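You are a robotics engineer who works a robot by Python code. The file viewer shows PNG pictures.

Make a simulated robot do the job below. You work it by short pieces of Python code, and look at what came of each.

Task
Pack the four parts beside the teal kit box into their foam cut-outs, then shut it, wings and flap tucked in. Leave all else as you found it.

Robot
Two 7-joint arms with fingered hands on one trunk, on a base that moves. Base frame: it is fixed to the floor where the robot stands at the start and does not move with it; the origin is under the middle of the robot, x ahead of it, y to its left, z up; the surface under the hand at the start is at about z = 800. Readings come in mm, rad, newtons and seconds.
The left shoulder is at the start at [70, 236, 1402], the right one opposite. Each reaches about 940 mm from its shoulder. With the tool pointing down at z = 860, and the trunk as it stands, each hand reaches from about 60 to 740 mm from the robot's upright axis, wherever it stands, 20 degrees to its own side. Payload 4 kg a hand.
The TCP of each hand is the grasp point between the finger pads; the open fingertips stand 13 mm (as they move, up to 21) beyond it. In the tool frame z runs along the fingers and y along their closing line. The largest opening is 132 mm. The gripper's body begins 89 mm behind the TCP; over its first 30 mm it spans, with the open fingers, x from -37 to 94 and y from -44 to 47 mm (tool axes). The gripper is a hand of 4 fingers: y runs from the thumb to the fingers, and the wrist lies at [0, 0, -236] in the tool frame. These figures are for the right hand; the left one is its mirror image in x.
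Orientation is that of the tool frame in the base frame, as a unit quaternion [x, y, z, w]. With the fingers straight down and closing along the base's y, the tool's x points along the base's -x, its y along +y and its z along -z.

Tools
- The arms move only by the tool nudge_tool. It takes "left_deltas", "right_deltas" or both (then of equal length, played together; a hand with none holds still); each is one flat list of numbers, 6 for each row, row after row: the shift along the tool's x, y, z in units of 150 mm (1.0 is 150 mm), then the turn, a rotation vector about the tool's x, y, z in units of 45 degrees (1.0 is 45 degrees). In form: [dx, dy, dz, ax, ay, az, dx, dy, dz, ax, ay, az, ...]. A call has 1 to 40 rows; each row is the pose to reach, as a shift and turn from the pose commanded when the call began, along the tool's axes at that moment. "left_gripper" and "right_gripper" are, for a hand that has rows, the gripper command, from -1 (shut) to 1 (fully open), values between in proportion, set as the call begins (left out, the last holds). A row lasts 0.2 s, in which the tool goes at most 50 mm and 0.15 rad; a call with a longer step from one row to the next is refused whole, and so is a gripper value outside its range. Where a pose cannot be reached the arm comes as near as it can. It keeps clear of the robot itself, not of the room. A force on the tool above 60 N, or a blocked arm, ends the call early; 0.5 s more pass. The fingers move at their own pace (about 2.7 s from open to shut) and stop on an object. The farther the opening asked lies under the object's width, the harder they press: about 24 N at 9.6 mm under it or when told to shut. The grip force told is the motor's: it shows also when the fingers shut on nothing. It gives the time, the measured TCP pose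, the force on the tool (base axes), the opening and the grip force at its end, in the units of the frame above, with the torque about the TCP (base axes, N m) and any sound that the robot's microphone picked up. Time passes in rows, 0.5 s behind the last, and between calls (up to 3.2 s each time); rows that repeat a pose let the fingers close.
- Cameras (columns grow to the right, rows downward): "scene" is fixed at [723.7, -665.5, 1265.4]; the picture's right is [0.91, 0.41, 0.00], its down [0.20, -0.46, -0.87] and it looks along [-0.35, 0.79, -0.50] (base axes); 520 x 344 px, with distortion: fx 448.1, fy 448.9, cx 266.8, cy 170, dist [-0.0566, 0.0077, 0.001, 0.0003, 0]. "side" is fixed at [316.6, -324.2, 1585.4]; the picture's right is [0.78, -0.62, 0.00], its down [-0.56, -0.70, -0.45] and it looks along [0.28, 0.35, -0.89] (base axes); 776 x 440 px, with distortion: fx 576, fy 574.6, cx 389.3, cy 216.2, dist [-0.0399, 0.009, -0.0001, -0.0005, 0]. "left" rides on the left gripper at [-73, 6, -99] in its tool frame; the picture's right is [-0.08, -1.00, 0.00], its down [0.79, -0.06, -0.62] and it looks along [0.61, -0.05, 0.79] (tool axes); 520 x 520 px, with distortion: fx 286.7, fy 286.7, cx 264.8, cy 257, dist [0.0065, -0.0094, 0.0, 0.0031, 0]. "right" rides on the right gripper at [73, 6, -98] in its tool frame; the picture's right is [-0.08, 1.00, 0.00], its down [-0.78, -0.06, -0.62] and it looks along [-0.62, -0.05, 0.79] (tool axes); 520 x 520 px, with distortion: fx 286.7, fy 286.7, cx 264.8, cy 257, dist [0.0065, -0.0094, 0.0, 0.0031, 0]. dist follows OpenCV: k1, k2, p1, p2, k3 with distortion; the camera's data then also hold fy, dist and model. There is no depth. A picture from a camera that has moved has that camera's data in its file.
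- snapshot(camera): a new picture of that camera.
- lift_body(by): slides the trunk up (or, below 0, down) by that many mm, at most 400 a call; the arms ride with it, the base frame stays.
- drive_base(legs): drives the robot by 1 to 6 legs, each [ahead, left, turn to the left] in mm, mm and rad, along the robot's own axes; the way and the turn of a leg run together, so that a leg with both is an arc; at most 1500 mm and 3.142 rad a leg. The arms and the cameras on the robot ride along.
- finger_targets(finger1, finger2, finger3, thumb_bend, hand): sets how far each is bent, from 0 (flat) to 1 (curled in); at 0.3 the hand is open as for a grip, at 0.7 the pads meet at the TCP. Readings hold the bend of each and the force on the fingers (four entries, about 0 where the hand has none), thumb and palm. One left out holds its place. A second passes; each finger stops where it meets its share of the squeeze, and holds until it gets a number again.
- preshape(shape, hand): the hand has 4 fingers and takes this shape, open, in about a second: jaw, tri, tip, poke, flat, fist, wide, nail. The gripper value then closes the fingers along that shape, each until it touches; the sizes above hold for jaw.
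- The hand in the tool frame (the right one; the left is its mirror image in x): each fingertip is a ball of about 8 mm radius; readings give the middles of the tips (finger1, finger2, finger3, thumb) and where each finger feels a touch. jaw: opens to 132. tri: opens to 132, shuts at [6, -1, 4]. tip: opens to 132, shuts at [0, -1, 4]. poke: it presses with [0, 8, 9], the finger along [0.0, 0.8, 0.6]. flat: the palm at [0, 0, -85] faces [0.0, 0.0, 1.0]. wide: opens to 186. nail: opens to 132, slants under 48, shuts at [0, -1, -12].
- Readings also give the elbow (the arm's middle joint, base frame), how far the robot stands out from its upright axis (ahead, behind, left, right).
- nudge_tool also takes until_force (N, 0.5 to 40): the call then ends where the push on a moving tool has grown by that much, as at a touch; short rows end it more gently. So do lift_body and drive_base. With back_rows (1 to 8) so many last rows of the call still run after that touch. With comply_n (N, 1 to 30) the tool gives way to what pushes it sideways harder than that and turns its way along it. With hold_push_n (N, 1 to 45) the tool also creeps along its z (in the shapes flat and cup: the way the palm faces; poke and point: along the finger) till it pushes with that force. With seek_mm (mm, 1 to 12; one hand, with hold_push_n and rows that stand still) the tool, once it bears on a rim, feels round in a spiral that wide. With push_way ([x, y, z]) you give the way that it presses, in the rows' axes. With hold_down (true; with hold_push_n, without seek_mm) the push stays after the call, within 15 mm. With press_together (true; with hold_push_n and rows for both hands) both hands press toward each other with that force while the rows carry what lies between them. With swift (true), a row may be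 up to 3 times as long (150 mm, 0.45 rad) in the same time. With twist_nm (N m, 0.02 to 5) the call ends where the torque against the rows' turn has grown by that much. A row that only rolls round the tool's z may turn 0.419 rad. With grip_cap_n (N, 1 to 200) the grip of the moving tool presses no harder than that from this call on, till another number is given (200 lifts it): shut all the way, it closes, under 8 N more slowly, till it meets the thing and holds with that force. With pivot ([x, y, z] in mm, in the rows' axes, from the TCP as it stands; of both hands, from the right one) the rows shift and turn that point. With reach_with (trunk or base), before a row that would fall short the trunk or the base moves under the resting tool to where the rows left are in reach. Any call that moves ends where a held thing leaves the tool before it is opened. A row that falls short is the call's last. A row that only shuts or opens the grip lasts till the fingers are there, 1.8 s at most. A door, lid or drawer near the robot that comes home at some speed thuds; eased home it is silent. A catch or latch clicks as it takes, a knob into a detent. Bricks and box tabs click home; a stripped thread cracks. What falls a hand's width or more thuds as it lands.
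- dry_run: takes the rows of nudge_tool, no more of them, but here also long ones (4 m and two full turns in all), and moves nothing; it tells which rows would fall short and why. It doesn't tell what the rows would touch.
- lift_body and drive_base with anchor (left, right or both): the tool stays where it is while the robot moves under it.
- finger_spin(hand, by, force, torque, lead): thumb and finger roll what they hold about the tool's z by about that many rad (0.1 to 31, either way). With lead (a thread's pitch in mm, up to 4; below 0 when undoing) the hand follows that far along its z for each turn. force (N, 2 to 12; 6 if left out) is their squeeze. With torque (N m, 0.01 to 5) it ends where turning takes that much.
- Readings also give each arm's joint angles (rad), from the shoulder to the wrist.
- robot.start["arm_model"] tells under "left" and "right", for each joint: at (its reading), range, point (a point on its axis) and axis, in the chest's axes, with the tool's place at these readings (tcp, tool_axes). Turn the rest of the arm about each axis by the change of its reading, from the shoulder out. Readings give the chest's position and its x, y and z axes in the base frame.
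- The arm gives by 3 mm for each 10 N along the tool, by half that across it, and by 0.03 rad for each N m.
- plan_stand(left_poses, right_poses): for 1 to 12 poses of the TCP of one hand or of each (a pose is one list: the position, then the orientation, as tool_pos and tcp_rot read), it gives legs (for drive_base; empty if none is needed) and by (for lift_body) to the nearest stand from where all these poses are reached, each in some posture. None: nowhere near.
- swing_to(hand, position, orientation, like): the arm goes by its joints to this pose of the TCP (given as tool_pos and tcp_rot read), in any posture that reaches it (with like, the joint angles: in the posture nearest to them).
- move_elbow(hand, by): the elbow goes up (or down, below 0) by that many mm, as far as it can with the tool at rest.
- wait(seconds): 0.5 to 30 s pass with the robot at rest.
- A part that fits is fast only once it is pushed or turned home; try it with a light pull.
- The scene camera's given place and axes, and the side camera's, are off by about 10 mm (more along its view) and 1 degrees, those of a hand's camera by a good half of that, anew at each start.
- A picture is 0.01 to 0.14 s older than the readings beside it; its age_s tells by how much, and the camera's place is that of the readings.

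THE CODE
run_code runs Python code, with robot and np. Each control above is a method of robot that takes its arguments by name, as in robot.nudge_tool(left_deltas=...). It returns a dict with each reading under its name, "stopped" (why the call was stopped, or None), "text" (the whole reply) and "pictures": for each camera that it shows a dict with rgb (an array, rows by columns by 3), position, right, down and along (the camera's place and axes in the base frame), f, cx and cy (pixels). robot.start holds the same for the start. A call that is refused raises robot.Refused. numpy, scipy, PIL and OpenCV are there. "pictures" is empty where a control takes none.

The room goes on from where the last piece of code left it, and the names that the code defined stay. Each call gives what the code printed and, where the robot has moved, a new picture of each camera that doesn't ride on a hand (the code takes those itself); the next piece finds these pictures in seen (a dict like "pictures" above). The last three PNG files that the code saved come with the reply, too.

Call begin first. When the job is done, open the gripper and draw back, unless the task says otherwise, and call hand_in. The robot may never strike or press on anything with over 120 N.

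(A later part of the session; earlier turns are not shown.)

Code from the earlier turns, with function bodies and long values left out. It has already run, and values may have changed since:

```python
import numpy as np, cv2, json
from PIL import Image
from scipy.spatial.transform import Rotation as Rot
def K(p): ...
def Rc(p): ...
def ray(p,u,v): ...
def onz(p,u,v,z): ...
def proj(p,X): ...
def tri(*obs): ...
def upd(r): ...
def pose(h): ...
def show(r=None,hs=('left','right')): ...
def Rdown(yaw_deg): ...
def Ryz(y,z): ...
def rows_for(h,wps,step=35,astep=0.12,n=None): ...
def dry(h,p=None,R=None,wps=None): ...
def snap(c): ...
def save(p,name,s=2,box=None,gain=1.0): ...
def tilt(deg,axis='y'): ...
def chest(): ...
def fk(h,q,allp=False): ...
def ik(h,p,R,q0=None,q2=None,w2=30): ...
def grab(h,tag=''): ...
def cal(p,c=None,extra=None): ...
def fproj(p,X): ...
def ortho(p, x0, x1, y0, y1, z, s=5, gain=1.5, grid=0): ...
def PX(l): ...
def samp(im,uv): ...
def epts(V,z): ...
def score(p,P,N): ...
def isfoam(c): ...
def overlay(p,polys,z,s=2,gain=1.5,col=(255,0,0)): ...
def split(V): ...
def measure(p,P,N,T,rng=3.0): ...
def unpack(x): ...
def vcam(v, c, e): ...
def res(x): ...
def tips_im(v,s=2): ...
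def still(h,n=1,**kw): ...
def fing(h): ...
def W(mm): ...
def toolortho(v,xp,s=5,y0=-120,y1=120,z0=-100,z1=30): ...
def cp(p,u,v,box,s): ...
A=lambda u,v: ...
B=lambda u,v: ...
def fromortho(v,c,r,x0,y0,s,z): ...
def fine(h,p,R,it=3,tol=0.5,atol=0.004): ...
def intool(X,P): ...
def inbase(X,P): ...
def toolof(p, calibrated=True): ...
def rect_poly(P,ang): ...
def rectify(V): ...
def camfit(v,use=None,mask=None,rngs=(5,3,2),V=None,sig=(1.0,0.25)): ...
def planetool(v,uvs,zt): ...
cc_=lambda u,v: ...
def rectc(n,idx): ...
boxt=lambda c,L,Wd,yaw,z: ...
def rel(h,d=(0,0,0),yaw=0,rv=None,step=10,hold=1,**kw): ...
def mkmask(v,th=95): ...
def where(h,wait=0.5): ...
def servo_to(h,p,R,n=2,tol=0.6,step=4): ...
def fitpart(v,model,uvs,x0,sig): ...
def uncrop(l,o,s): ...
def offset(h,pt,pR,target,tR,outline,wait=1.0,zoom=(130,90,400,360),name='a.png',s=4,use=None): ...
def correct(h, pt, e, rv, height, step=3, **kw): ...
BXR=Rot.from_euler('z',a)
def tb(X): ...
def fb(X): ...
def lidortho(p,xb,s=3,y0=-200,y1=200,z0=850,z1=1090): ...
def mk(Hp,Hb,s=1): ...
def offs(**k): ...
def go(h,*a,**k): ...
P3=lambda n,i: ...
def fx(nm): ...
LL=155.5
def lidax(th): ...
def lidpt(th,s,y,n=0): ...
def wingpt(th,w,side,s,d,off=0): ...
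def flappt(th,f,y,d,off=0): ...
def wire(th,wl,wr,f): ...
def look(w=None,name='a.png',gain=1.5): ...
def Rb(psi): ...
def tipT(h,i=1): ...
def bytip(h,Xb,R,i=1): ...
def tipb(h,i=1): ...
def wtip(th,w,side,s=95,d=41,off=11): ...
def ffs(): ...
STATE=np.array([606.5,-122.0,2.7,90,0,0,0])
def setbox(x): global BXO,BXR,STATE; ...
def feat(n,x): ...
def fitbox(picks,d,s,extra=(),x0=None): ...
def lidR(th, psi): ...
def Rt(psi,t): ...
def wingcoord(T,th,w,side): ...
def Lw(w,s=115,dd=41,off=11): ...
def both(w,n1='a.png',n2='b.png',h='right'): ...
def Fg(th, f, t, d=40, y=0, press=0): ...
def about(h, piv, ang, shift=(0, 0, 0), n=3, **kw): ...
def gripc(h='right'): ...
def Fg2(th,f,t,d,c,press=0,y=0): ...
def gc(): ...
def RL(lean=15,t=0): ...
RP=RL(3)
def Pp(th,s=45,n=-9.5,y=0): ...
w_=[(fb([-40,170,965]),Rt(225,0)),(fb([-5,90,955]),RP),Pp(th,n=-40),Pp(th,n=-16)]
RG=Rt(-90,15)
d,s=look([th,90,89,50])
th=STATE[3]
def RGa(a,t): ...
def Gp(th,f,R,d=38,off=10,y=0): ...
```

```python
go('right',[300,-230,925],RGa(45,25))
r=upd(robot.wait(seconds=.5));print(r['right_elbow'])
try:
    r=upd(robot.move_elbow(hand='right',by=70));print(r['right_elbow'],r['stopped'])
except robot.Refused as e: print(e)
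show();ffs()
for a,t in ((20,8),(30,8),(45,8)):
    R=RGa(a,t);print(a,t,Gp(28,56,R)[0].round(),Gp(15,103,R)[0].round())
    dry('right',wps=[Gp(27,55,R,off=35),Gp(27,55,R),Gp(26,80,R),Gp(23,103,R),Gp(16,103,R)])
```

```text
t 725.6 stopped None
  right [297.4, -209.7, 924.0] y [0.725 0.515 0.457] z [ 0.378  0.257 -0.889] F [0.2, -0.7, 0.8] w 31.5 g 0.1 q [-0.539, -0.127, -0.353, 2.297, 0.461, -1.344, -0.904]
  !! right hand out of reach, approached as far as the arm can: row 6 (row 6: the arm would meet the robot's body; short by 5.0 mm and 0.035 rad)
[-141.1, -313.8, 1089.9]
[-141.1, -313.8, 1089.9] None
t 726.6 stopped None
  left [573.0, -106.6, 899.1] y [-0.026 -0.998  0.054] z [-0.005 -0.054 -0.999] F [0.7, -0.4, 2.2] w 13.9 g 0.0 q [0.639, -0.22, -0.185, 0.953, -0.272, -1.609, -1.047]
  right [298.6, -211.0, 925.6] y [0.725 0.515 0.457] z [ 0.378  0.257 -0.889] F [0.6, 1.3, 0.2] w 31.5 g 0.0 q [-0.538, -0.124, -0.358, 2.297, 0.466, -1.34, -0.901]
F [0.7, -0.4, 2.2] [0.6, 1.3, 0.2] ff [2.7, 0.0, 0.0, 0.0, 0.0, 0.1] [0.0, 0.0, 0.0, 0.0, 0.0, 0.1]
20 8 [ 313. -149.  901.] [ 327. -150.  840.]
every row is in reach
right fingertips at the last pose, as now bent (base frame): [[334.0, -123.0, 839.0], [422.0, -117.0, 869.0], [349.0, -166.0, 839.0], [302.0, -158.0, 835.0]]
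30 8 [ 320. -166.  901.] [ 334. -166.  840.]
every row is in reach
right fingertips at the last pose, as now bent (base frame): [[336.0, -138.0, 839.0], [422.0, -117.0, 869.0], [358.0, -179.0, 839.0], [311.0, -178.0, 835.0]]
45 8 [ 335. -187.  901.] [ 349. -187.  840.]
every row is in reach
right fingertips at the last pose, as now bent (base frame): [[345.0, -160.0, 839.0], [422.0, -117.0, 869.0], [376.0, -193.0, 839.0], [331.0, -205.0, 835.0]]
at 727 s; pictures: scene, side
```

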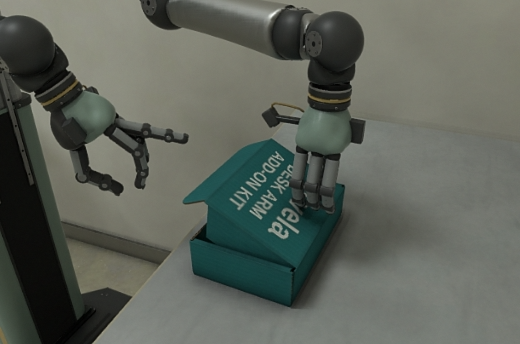

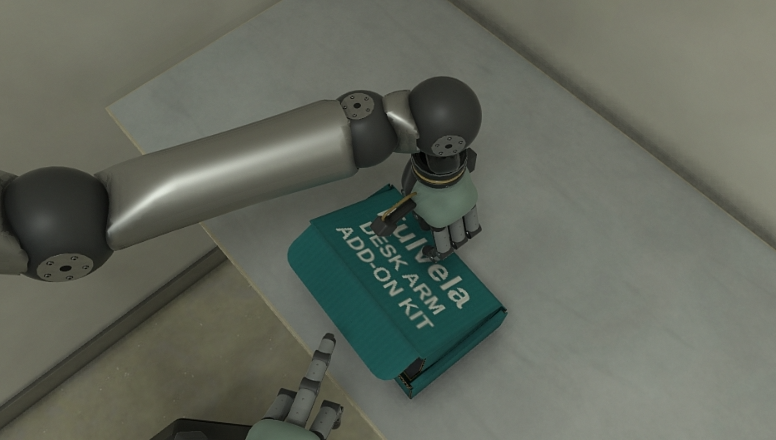

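```python
RG=RGa(30,8);f=STATE[6]
go('right',wps=[bytip('right',[-235,-15,950],RGa(35,15)),Gp(th,f,RG,off=35)])
go('right',*Gp(th,f,RG,off=17),step=5,hold=3);ffs()
for off in (13,11,9):
    go('right',*Gp(th,f,RG,off=off),step=1.5,hold=4,quiet=True);ffs()
def flapco(T,th,f):
    v_=T-lidpt(th,LL,0);a=np.radians(th-f);e=np.array([-np.cos(a),0,np.sin(a)]);nn=np.array([-np.sin(-a),0,np.cos(a)]);return np.array([v_@e,v_@nn,T[1]]).round(1)
print(tipb('right'),flapco(tipb('right'),th,f))
d,s=look([th,90,89,f])
```

```text
t 728.0 stopped None
  right [308.0, -166.5, 919.2] y [0.871 0.471 0.14 ] z [ 0.125  0.062 -0.99 ] F [-0.2, 0.7, -1.5] w 31.5 g 0.0 q [0.061, 0.258, -0.901, 2.08, 0.588, -1.827, -0.134]
t 729.5 stopped None
  right [312.6, -164.5, 904.5] y [0.871 0.47  0.141] z [ 0.122  0.071 -0.99 ] F [0.4, 0.2, -0.5] w 31.5 g 0.0 q [0.03, 0.222, -0.855, 2.03, 0.595, -1.78, -0.195]
F [1.5, 0.1, 2.9] [0.4, 0.2, -0.5] ff [2.8, 0.0, 0.0, 0.0, 0.0, 0.1] [0.0, 0.0, 0.0, 0.0, 0.0, 0.0]
F [2.1, -0.1, 2.8] [0.9, -0.3, 0.8] ff [2.4, 0.0, 0.1, 0.0, 0.0, 0.0] [0.0, 0.1, 0.1, 0.0, 0.0, 0.0]
F [1.7, -0.2, 2.3] [0.8, -0.3, 0.7] ff [2.7, 0.1, 0.0, 0.0, 0.1, 0.0] [0.1, 0.1, 0.0, 0.1, 0.0, 0.0]
F [1.3, -0.2, 1.6] [-0.3, 0.6, 0.2] ff [2.2, 0.1, 0.0, 0.0, 0.0, 0.0] [0.1, 0.0, 0.0, 0.0, 0.0, 0.1]
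[-176.866   -0.722  926.084] [36.5 10.2 -0.7]
at 734 s; pictures: scene, side, a.png
```

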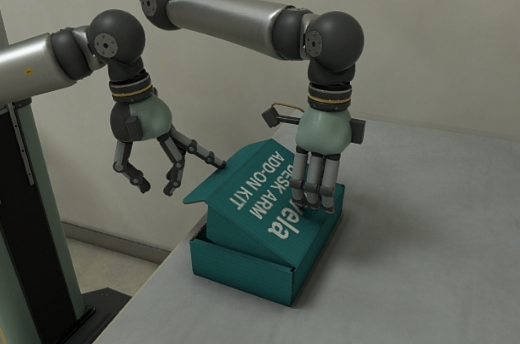

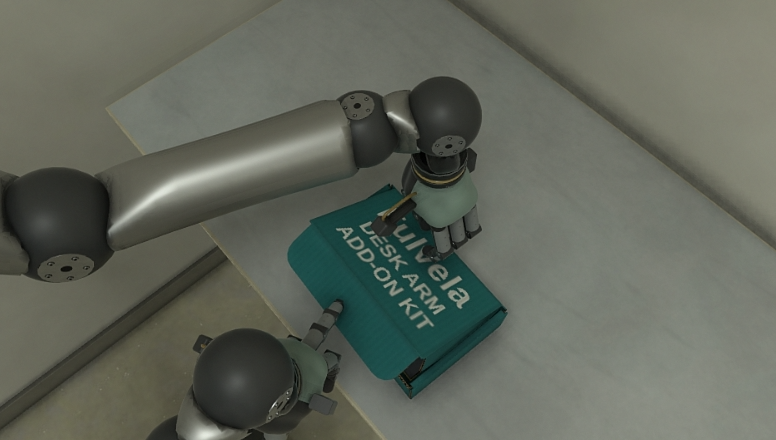

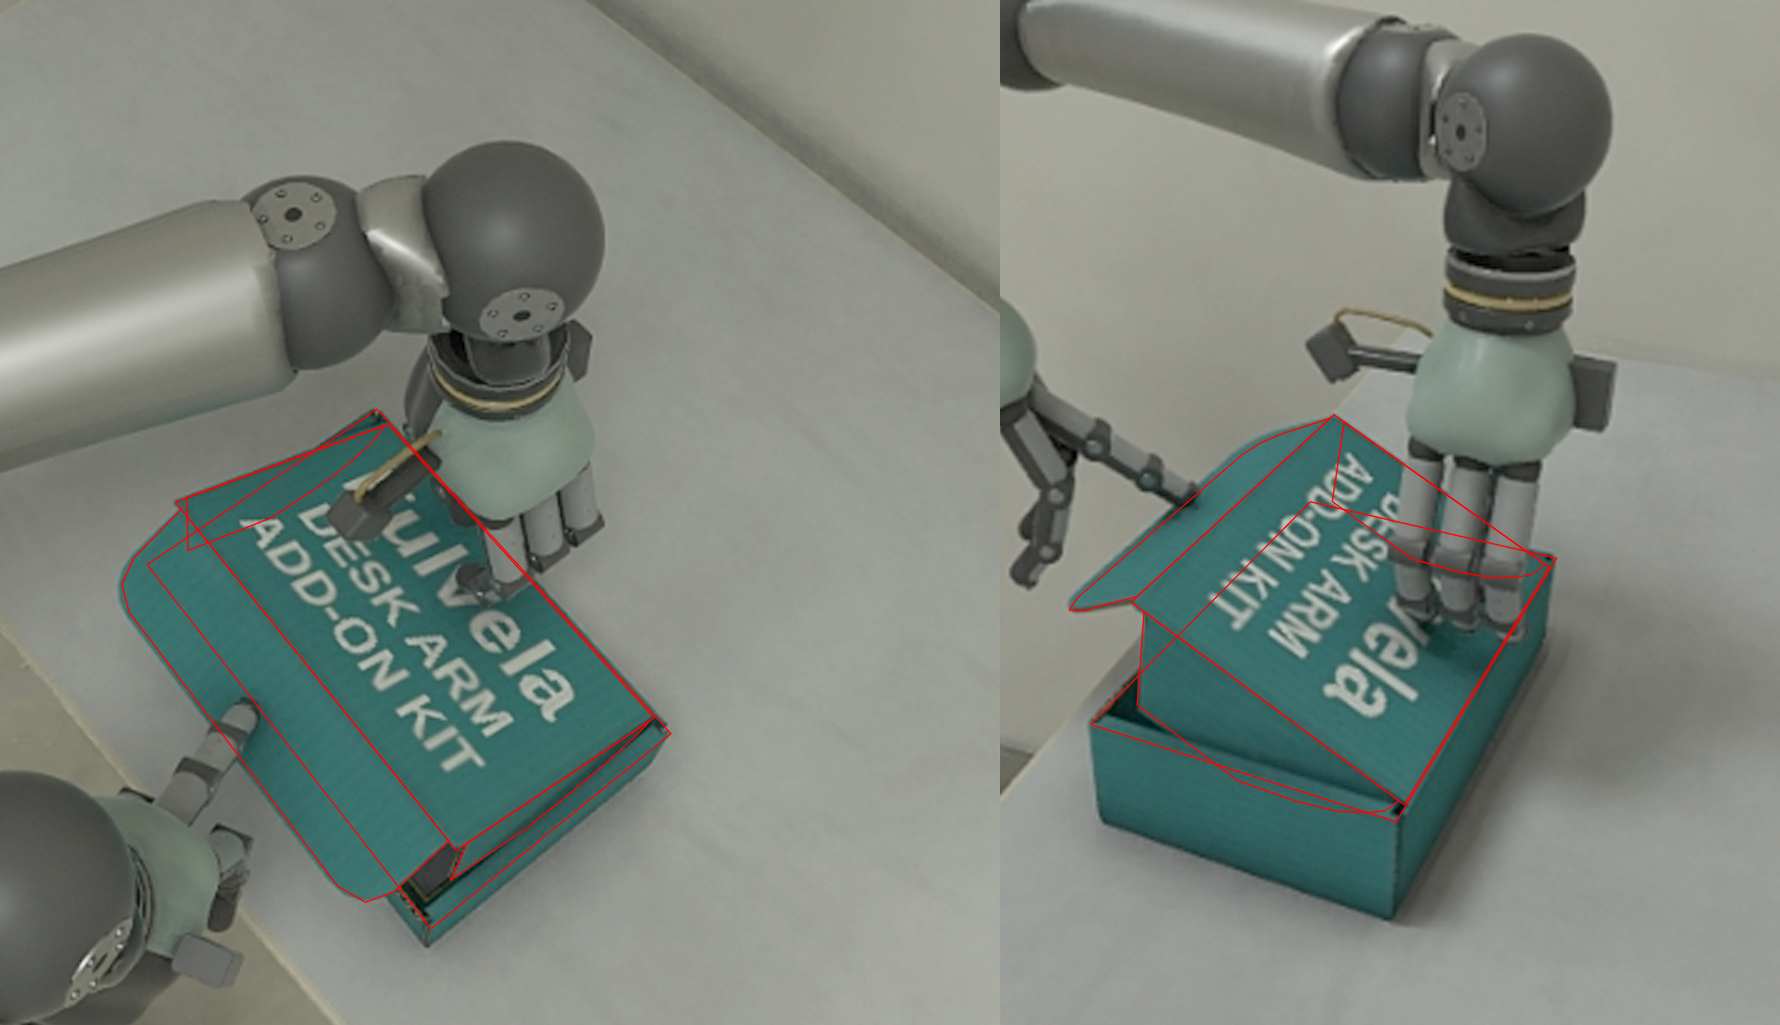

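```python
go('right',*Gp(th,f,RG,d=37,off=6),step=1.5,hold=4,quiet=True);ffs()
rel('left',[2,0,4],step=1,hold=3);ffs()
RS=Rb(189)
go('left',wps=[(fb([5,12,920]),RP),(fb([28,0,915]),RS)],step=12,quiet=True);ffs()
still('left',8,grip=1);fing('left')
dry('left',wps=[(fb([28,0,857]),RS),(fb([20,0,857]),RS)])
go('left',fb([29,0,857]),RS,step=10,hold=3);ffs();print(tipb('left',0),tipb('left',3))
d,s=look([th,90,89,f])
```

```text
F [0.6, 0.6, 2.0] [-0.7, -0.5, 0.3] ff [2.2, 0.0, 0.0, 0.0, 0.0, 0.1] [0.1, 0.1, 0.0, 0.0, 0.1, 0.0]
F [-0.1, -0.6, -0.2] [-1.5, -0.8, 0.2] ff [0.0, 0.0, 0.1, 0.0, 0.0, 0.1] [0.0, 0.6, 0.0, 0.0, 0.0, 0.0]
F [-0.1, 0.8, 0.7] [-0.4, -0.3, -0.1] ff [0.1, 0.0, 0.1, 0.0, 0.1, 0.1] [0.1, 0.6, 0.0, 0.0, 0.0, 0.1]
left jaw w 131.0 bend [0.3, 0.3, 0.29, 0.31] tips [[-23.2, 74.0, 4.9], [0.2, 74.4, 6.3], [23.2, 73.9, 5.6], [-0.3, -74.7, 3.2]] ff [0.0, 0.0, 0.0, 0.1, 0.0, 0.1] g 0.0
left hand would fall short: row 1 (row 1: the arm is stretched; short by 10.0 mm and 0.0 rad; another posture of the arm reaches the last pose; with reach_with the robot looks for a place from which the rows are in reach)
left fingertips at the last pose, as now bent (base frame): [[592.0, -197.0, 853.0], [615.0, -194.0, 852.0], [638.0, -192.0, 852.0], [596.0, -46.0, 855.0]]
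t 745.1 stopped None
  left [614.6, -122.9, 870.7] y [ 0.126 -0.992  0.   ] z [ 0.004  0.    -1.   ] F [0.4, -0.3, -0.3] w 131.0 g 0.0 q [1.08, -0.319, -0.18, 0.073, -0.023, -1.173, -1.059]
  !! left hand out of reach, approached as far as the arm can: row 5 (row 5: the arm is stretched; short by 4.0 mm and 0.0 rad)
F [0.4, -0.3, -0.3] [-1.0, -0.1, 1.6] ff [0.0, 0.1, 0.0, 0.0, 0.1, 0.0] [0.0, 0.9, 0.0, 0.1, 0.0, 0.0]
[ 17.226 -77.284 865.726] [ 17.379  73.168 867.48 ]
at 745 s; pictures: scene, side, a.png
```

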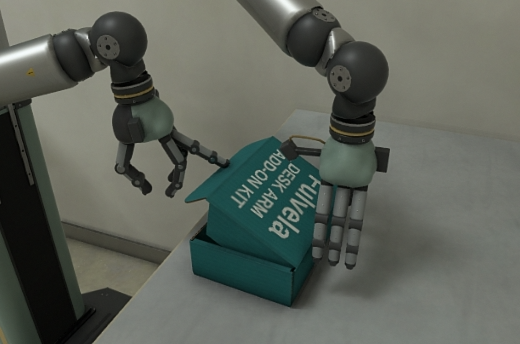

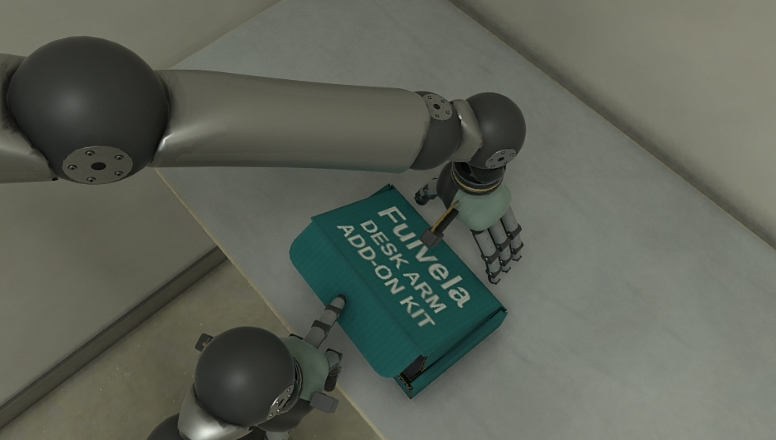

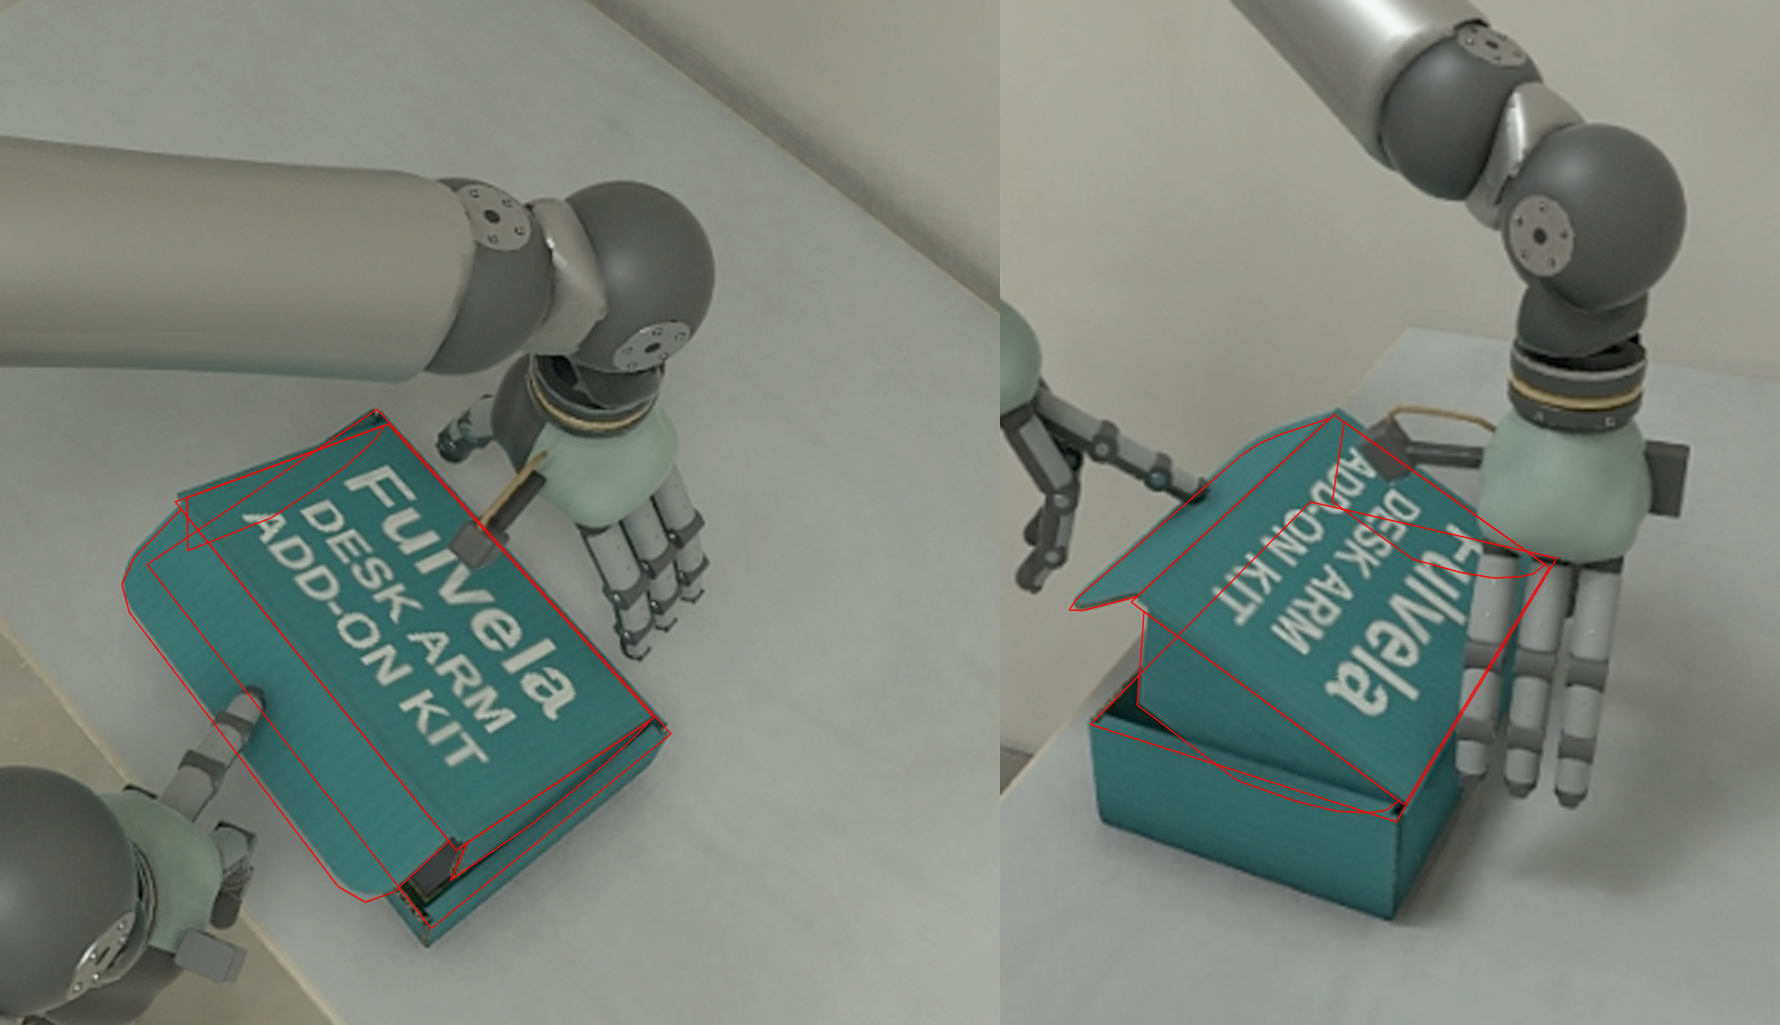

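```python
RS=Rt(189,6)
go('left',wps=[(fb([28,0,872]),RS),(fb([27,0,856]),RS)],step=6,hold=3);ffs();print(tipb('left',0),tipb('left',3))
for x in (24,22):
    go('left',fb([x,0,856]),RS,step=1.5,hold=3,quiet=True);ffs()
print(tipb('left',0),tipb('left',3),tipb('right'))
d,s=look([th,90,89,f])
```

```text
t 747.0 stopped None
  left [611.7, -120.1, 856.8] y [ 0.133 -0.991  0.019] z [ 0.104 -0.005 -0.995] F [-0.5, -0.1, 0.2] w 131.0 g 0.1 q [0.754, -0.26, -0.297, 0.63, 0.059, -1.318, -1.103]
F [-0.5, -0.1, 0.2] [0.6, -0.6, 0.7] ff [0.0, 0.1, 0.1, 0.1, 0.1, 0.1] [0.0, 0.9, 0.0, 0.0, 0.0, 0.1]
[ 15.432 -74.668 850.942] [ 14.197  75.785 852.172]
F [-0.1, -0.8, 0.5] [-0.8, 0.5, 1.0] ff [0.1, 0.0, 0.0, 0.1, 0.0, 0.1] [0.1, 0.9, 0.0, 0.0, 0.0, 0.0]
F [0.5, -0.2, -0.1] [0.2, -0.1, 1.2] ff [0.0, 0.0, 0.1, 0.0, 0.1, 0.0] [0.0, 0.8, 0.0, 0.0, 0.0, 0.1]
[ 10.346 -75.95  848.879] [ 10.28   74.493 851.318] [-174.501    2.949  928.985]
at 749 s; pictures: scene, side, a.png
```

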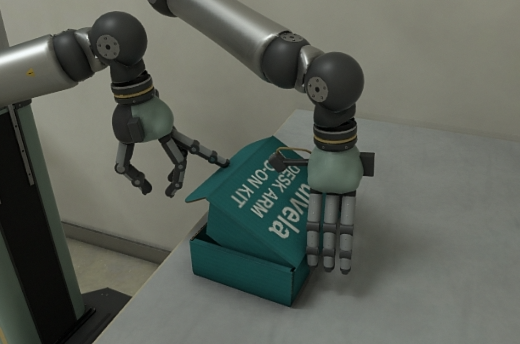

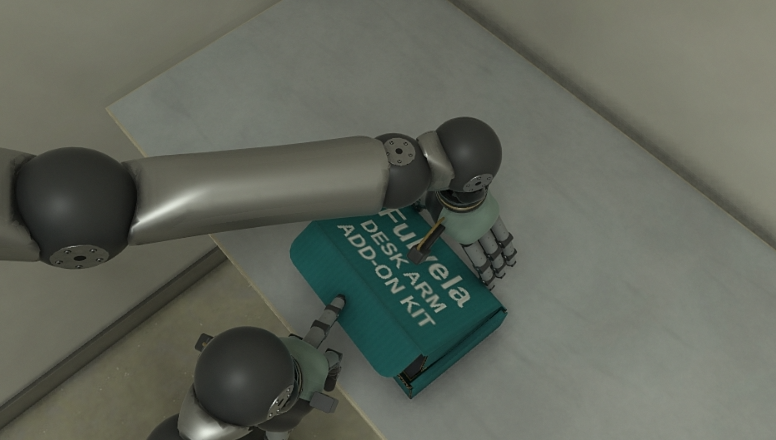

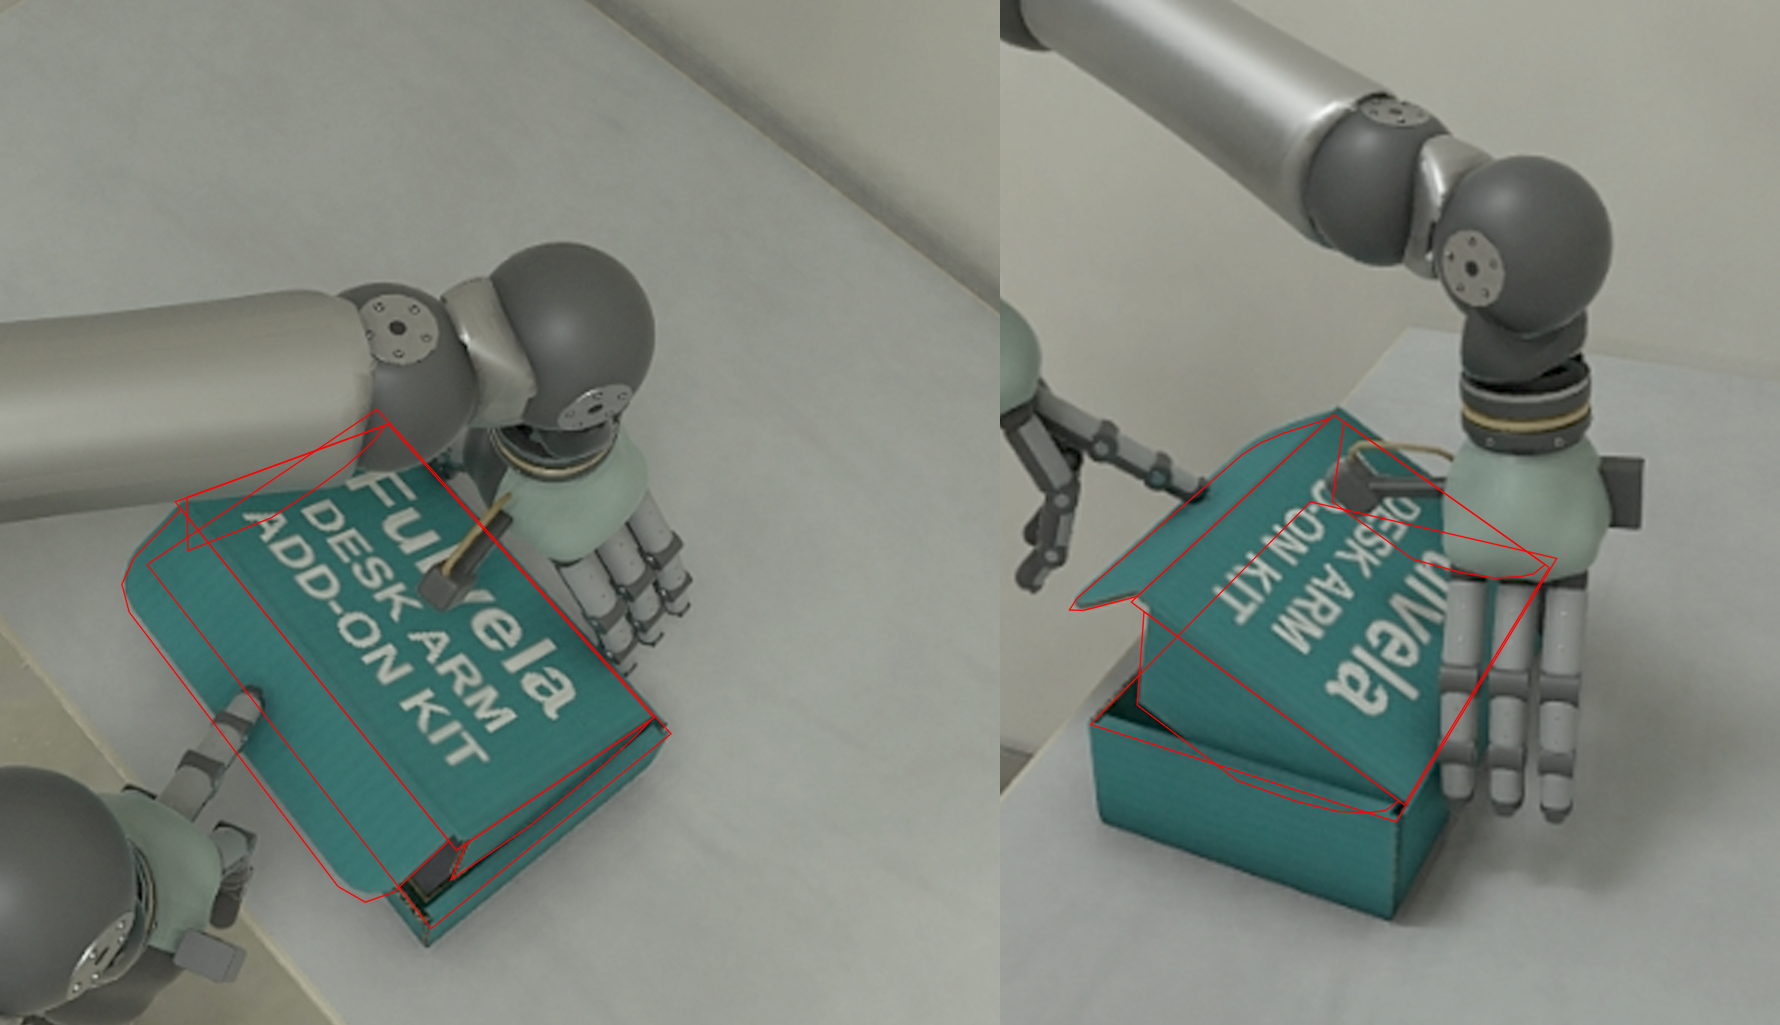

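```python
show();fing('right');print(Gp(th,f,RG,d=37,off=6)[0].round(1),flappt(th,f,0,37,6).round(1))
d,s=look(None)
save(s,'b.png',8,box=(180,125,270,215),gain=1.6)
```

```text
t 749.3 stopped None
  left [607.2, -121.4, 855.3] y [ 0.125 -0.992  0.01 ] z [ 0.1    0.002 -0.995] F [0.5, -0.2, -0.1] w 131.0 g 0.1 q [0.749, -0.26, -0.309, 0.635, 0.059, -1.326, -1.105]
  right [320.3, -164.8, 895.7] y [0.868 0.475 0.145] z [ 0.131  0.064 -0.989] F [0.2, -0.1, 1.2] w 31.5 g 0.0 q [0.024, 0.208, -0.838, 1.997, 0.592, -1.751, -0.216]
right fingers w 31.5 bend [0.66, 0.0, 0.66, 0.6] tips [[22.7, 13.5, 4.4], [0.7, 107.9, -17.8], [-22.9, 15.1, 4.6], [-1.1, -26.1, 3.2]] ff [0.0, 0.8, 0.0, 0.0, 0.0, 0.1] g 0.0
[ 319.  -167.5  889.5] [-175.4    0.   922.1]
at 749 s; pictures: a.png, b.png
```

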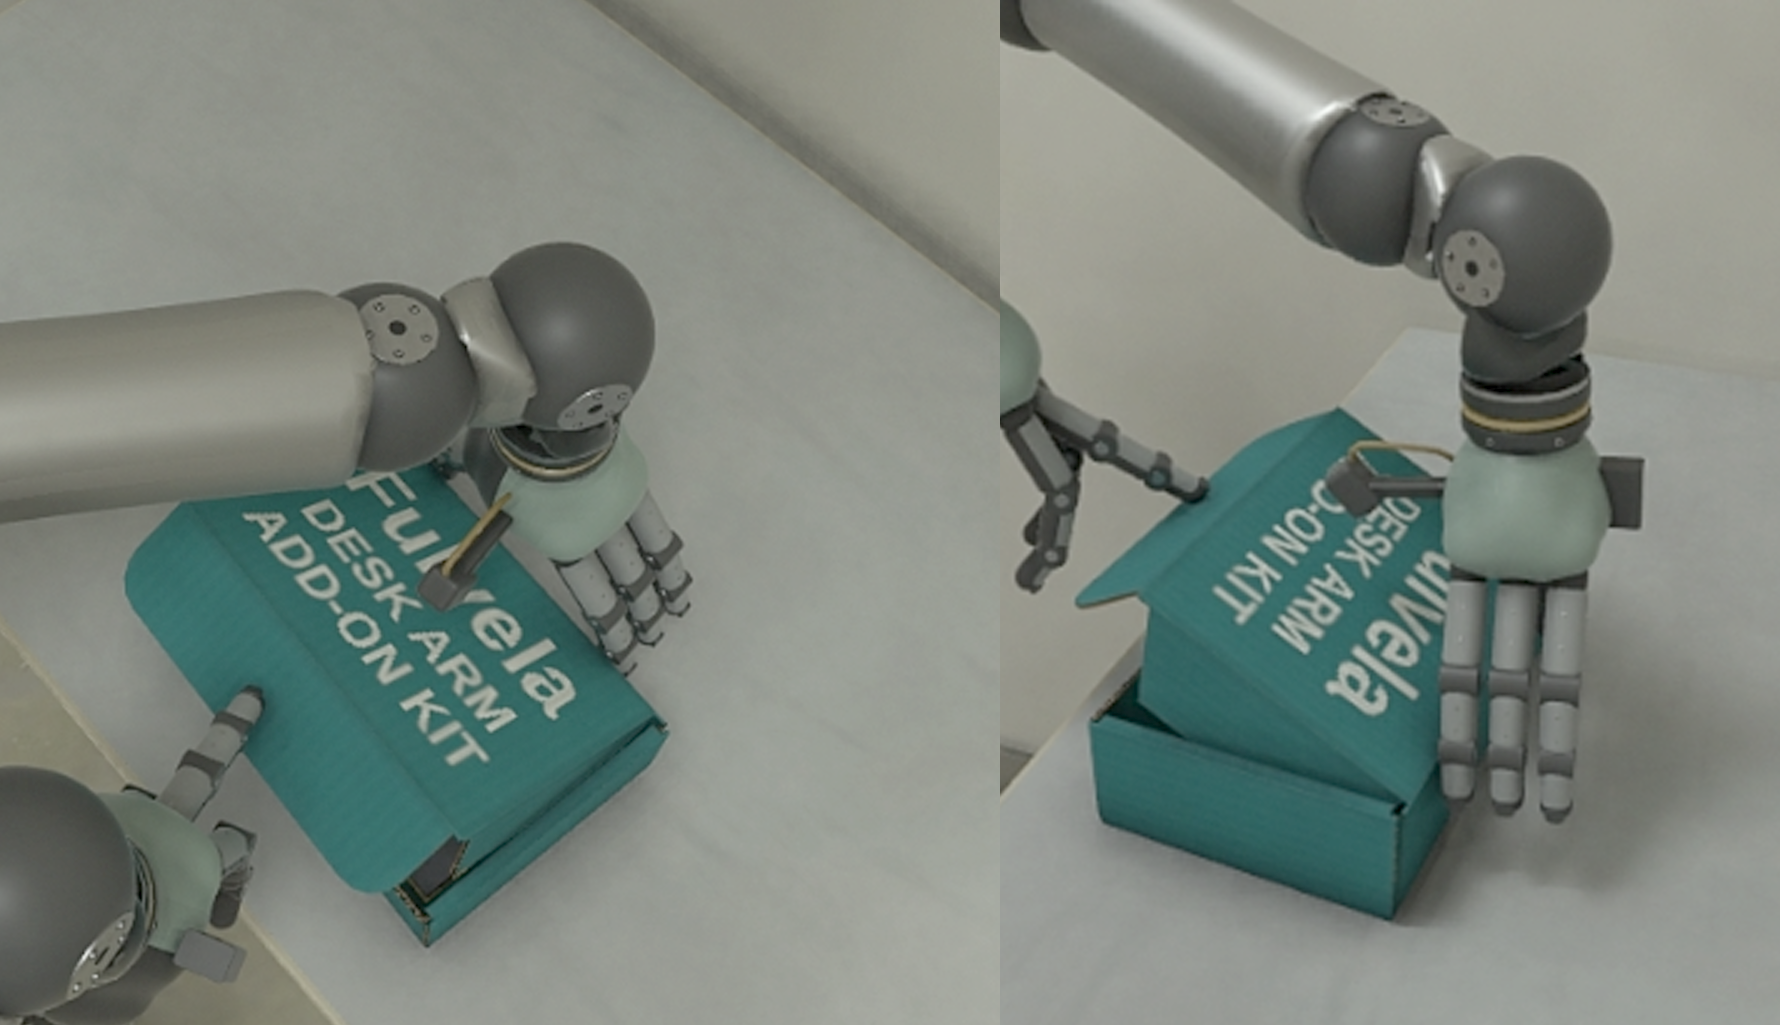

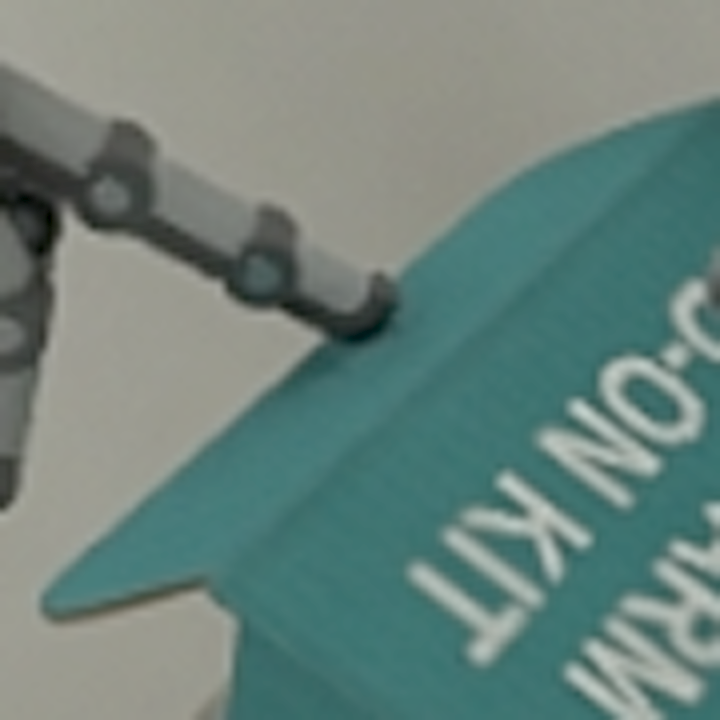

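```python
TIP=np.array([0.5,107.9,-17.8])
def Gq(th,f,d,R,off=9.5,y=2,dx=0): return (fb(np.array(flappt(th,f,y,d,off))+[dx,0,0])-R.apply(TIP),R)
upd(robot.finger_targets(finger1=.52,finger3=.52,hand='right'));upd(robot.finger_targets(thumb_bend=.76,hand='right'));upd(robot.wait(seconds=1));fing('right')
path=[(28,56,36,RGa(28,15)),(28,60,36,RGa(25,22)),(27.5,68,35,RGa(25,22)),(27,76,34,RGa(25,22)),(27,85,33,RGa(25,22))]
dry('right',wps=[Gq(*p) for p in path]+[Gq(25,105,30,RGa(25,22)),Gq(17,105,30,RGa(25,22))])
for p in path:
    go('right',*Gq(*p),step=3,astep=0.04,hold=3,quiet=True);ffs();print('   ',tipb('right'),flapco(tipb('right'),p[0],p[1]))
d,s=look([27,90,89,85]);fing('right')
```

```text
right fingers w 29.4 bend [0.52, 0.0, 0.52, 0.76] tips [[22.3, 36.7, 5.7], [0.7, 107.9, -17.8], [-23.0, 37.3, 5.3], [0.2, -0.3, -1.8]] ff [0.0, 0.9, 0.1, 0.0, 0.0, 0.0] g 0.1
every row is in reach
right fingertips at the last pose, as now bent (base frame): [[364.0, -118.0, 831.0], [426.0, -116.0, 878.0], [382.0, -160.0, 831.0], [339.0, -154.0, 824.0]]
F [0.1, -0.5, -0.2] [-0.3, -1.0, 0.5] ff [0.0, 0.0, 0.0, 0.0, 0.1, 0.0] [0.0, 0.6, 0.0, 0.1, 0.1, 0.0]
    [-174.075    1.019  927.46 ] [36.1  8.4  1. ]
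F [-0.2, 0.2, -0.1] [-1.7, -0.6, 1.2] ff [0.0, 0.1, 0.1, 0.0, 0.1, 0.0] [0.0, 1.1, 0.0, 0.0, 0.0, 0.1]
    [-174.06     1.588  925.567] [36.4  9.3  1.6]
F [0.9, 0.0, 0.1] [-0.8, -0.5, 1.4] ff [0.1, 0.1, 0.1, 0.1, 0.1, 0.0] [0.0, 1.8, 0.1, 0.1, 0.0, 0.0]
    [-172.502    1.804  920.421] [35.5 10.1  1.8]
F [0.7, 0.2, 0.6] [-1.9, -0.3, 0.9] ff [0.3, 0.0, 0.1, 0.0, 0.3, 0.0] [0.0, 2.8, 0.0, 0.0, 0.0, 0.0]
    [-169.591    2.189  915.798] [33.9 10.3  2.2]
F [2.2, -0.1, 0.1] [-3.6, -0.8, 1.1] ff [0.6, 0.0, 0.0, 0.0, 1.4, 0.0] [0.0, 3.9, 0.1, 0.1, 0.0, 0.0]
    [-165.027    4.397  912.566] [32.2  9.9  4.4]
right fingers w 29.4 bend [0.52, 0.0, 0.52, 0.76] tips [[22.3, 36.7, 5.7], [0.7, 107.9, -17.8], [-23.0, 37.3, 5.3], [0.2, -0.3, -1.8]] ff [0.0, 3.9, 0.1, 0.1, 0.0, 0.0] g 2.4
at 760 s; pictures: scene, side, a.png
```

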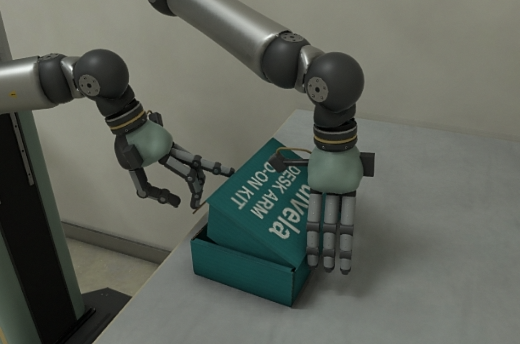

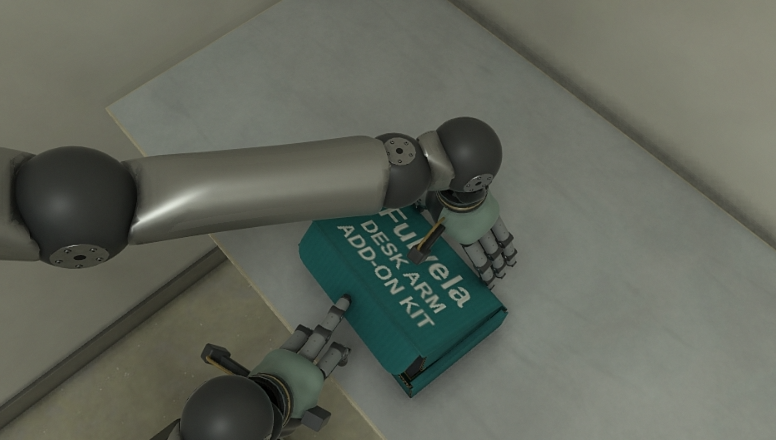

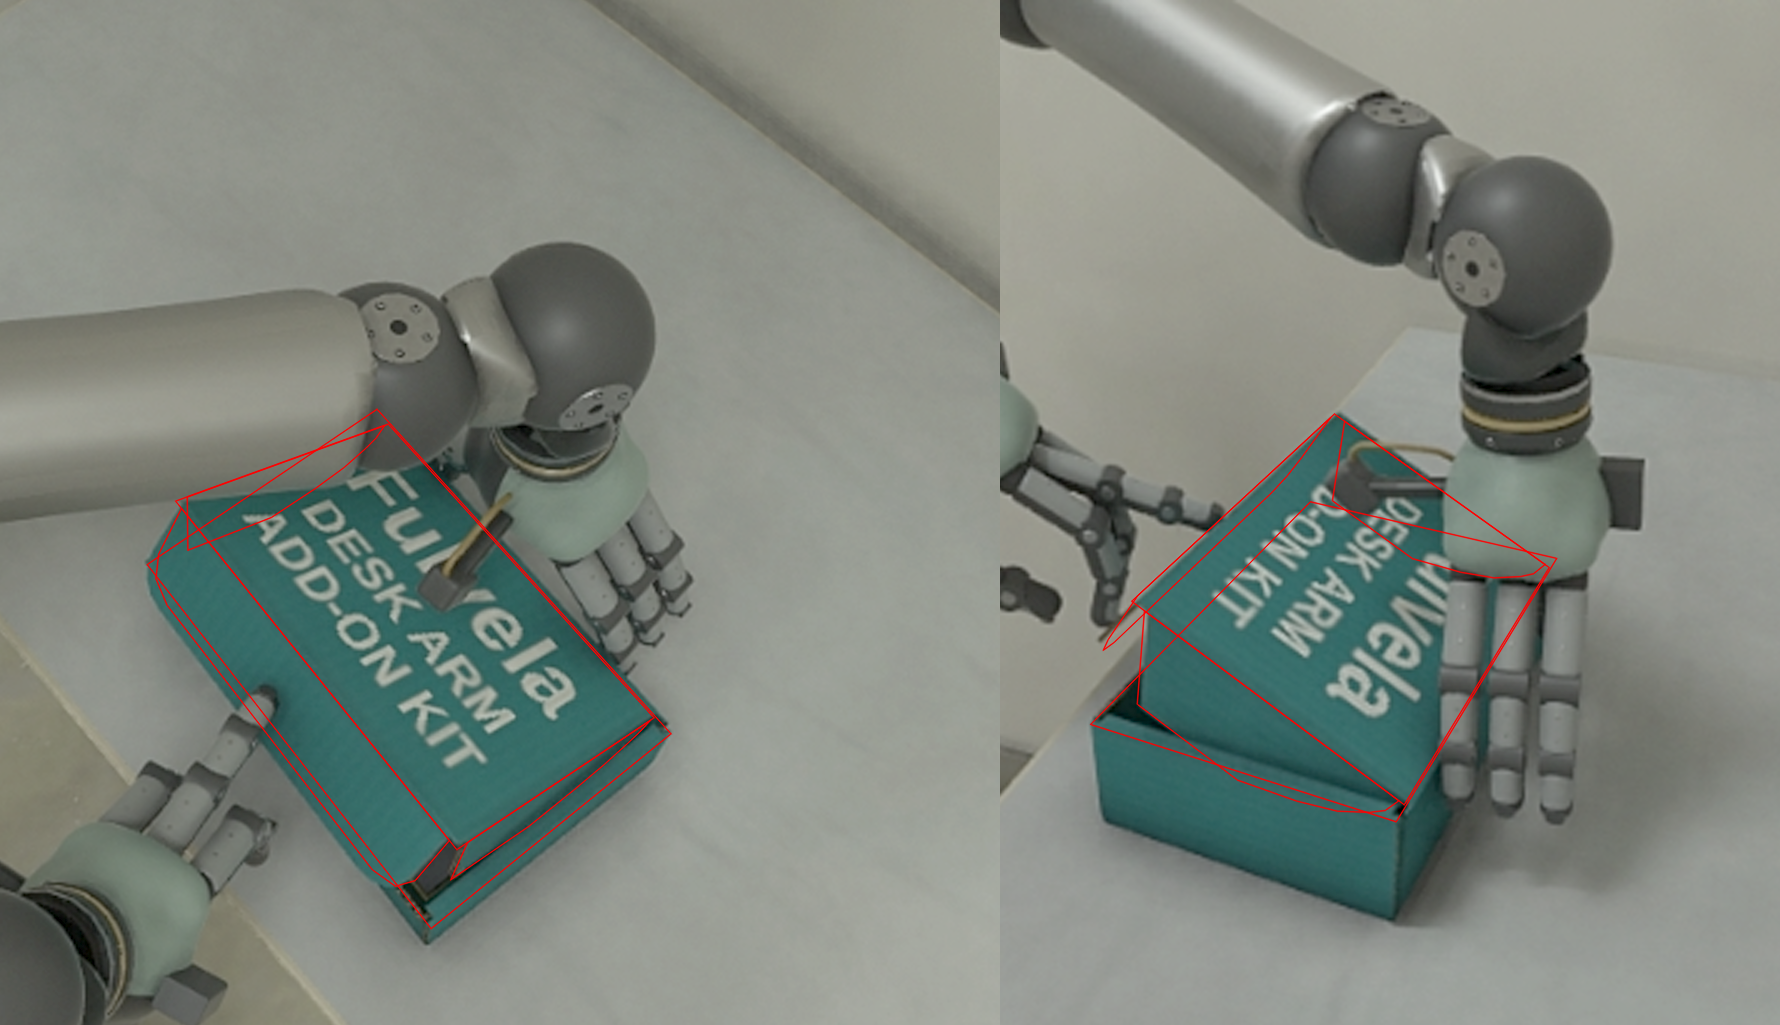

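```python
RG=RGa(25,22)
for p in [(26.5,92,32,RG),(26,99,31,RG),(25.5,105,30.5,RG)]:
    go('right',*Gq(*p,dx=1),step=1.5,astep=0.04,hold=3,quiet=True);ffs();print('   ',tipb('right'),flapco(tipb('right'),p[0],p[1]))
d,s=look([25.5,90,89,100]);fing('right')
d,s=fx('side'),fx('scene')
a=overlay(s,wire(25.5,90,89,100),0,10,1.6)[1850:2650,1800:2500];b=overlay(d,[],0,8,1.6)[2600:3400,2900:3700]
Image.fromarray(np.hstack([a,b])).save('b.png')
```

```text
F [3.4, -1.3, -0.4] [-5.3, 0.2, 3.1] ff [1.5, 0.1, 0.0, 0.0, 1.9, 0.0] [0.0, 5.3, 0.1, 0.0, 0.1, 0.0]
    [-161.374    2.805  908.477] [31.5  9.   2.8]
F [5.3, 0.2, 0.2] [-7.3, 0.1, 4.1] ff [2.7, 0.0, 0.0, 0.0, 2.2, 0.0] [0.1, 6.6, 0.0, 0.0, 0.0, 0.0]
    [-160.082   -1.252  902.497] [34.   9.8 -1.3]
F [4.9, -1.0, 0.3] [-4.4, 0.1, 1.2] ff [2.4, 0.2, 0.0, 0.1, 2.7, 0.0] [0.1, 5.0, 0.1, 0.0, 0.1, 0.0]
    [-157.615    0.748  892.104] [41.2  8.9  0.7]
right fingers w 29.4 bend [0.52, 0.04, 0.52, 0.76] tips [[22.3, 36.7, 5.7], [0.1, 99.7, -9.6], [-23.0, 37.3, 5.3], [0.2, -0.3, -1.8]] ff [0.1, 5.0, 0.1, 0.0, 0.1, 0.0] g 2.6
at 765 s; pictures: scene, side, a.png, b.png
```

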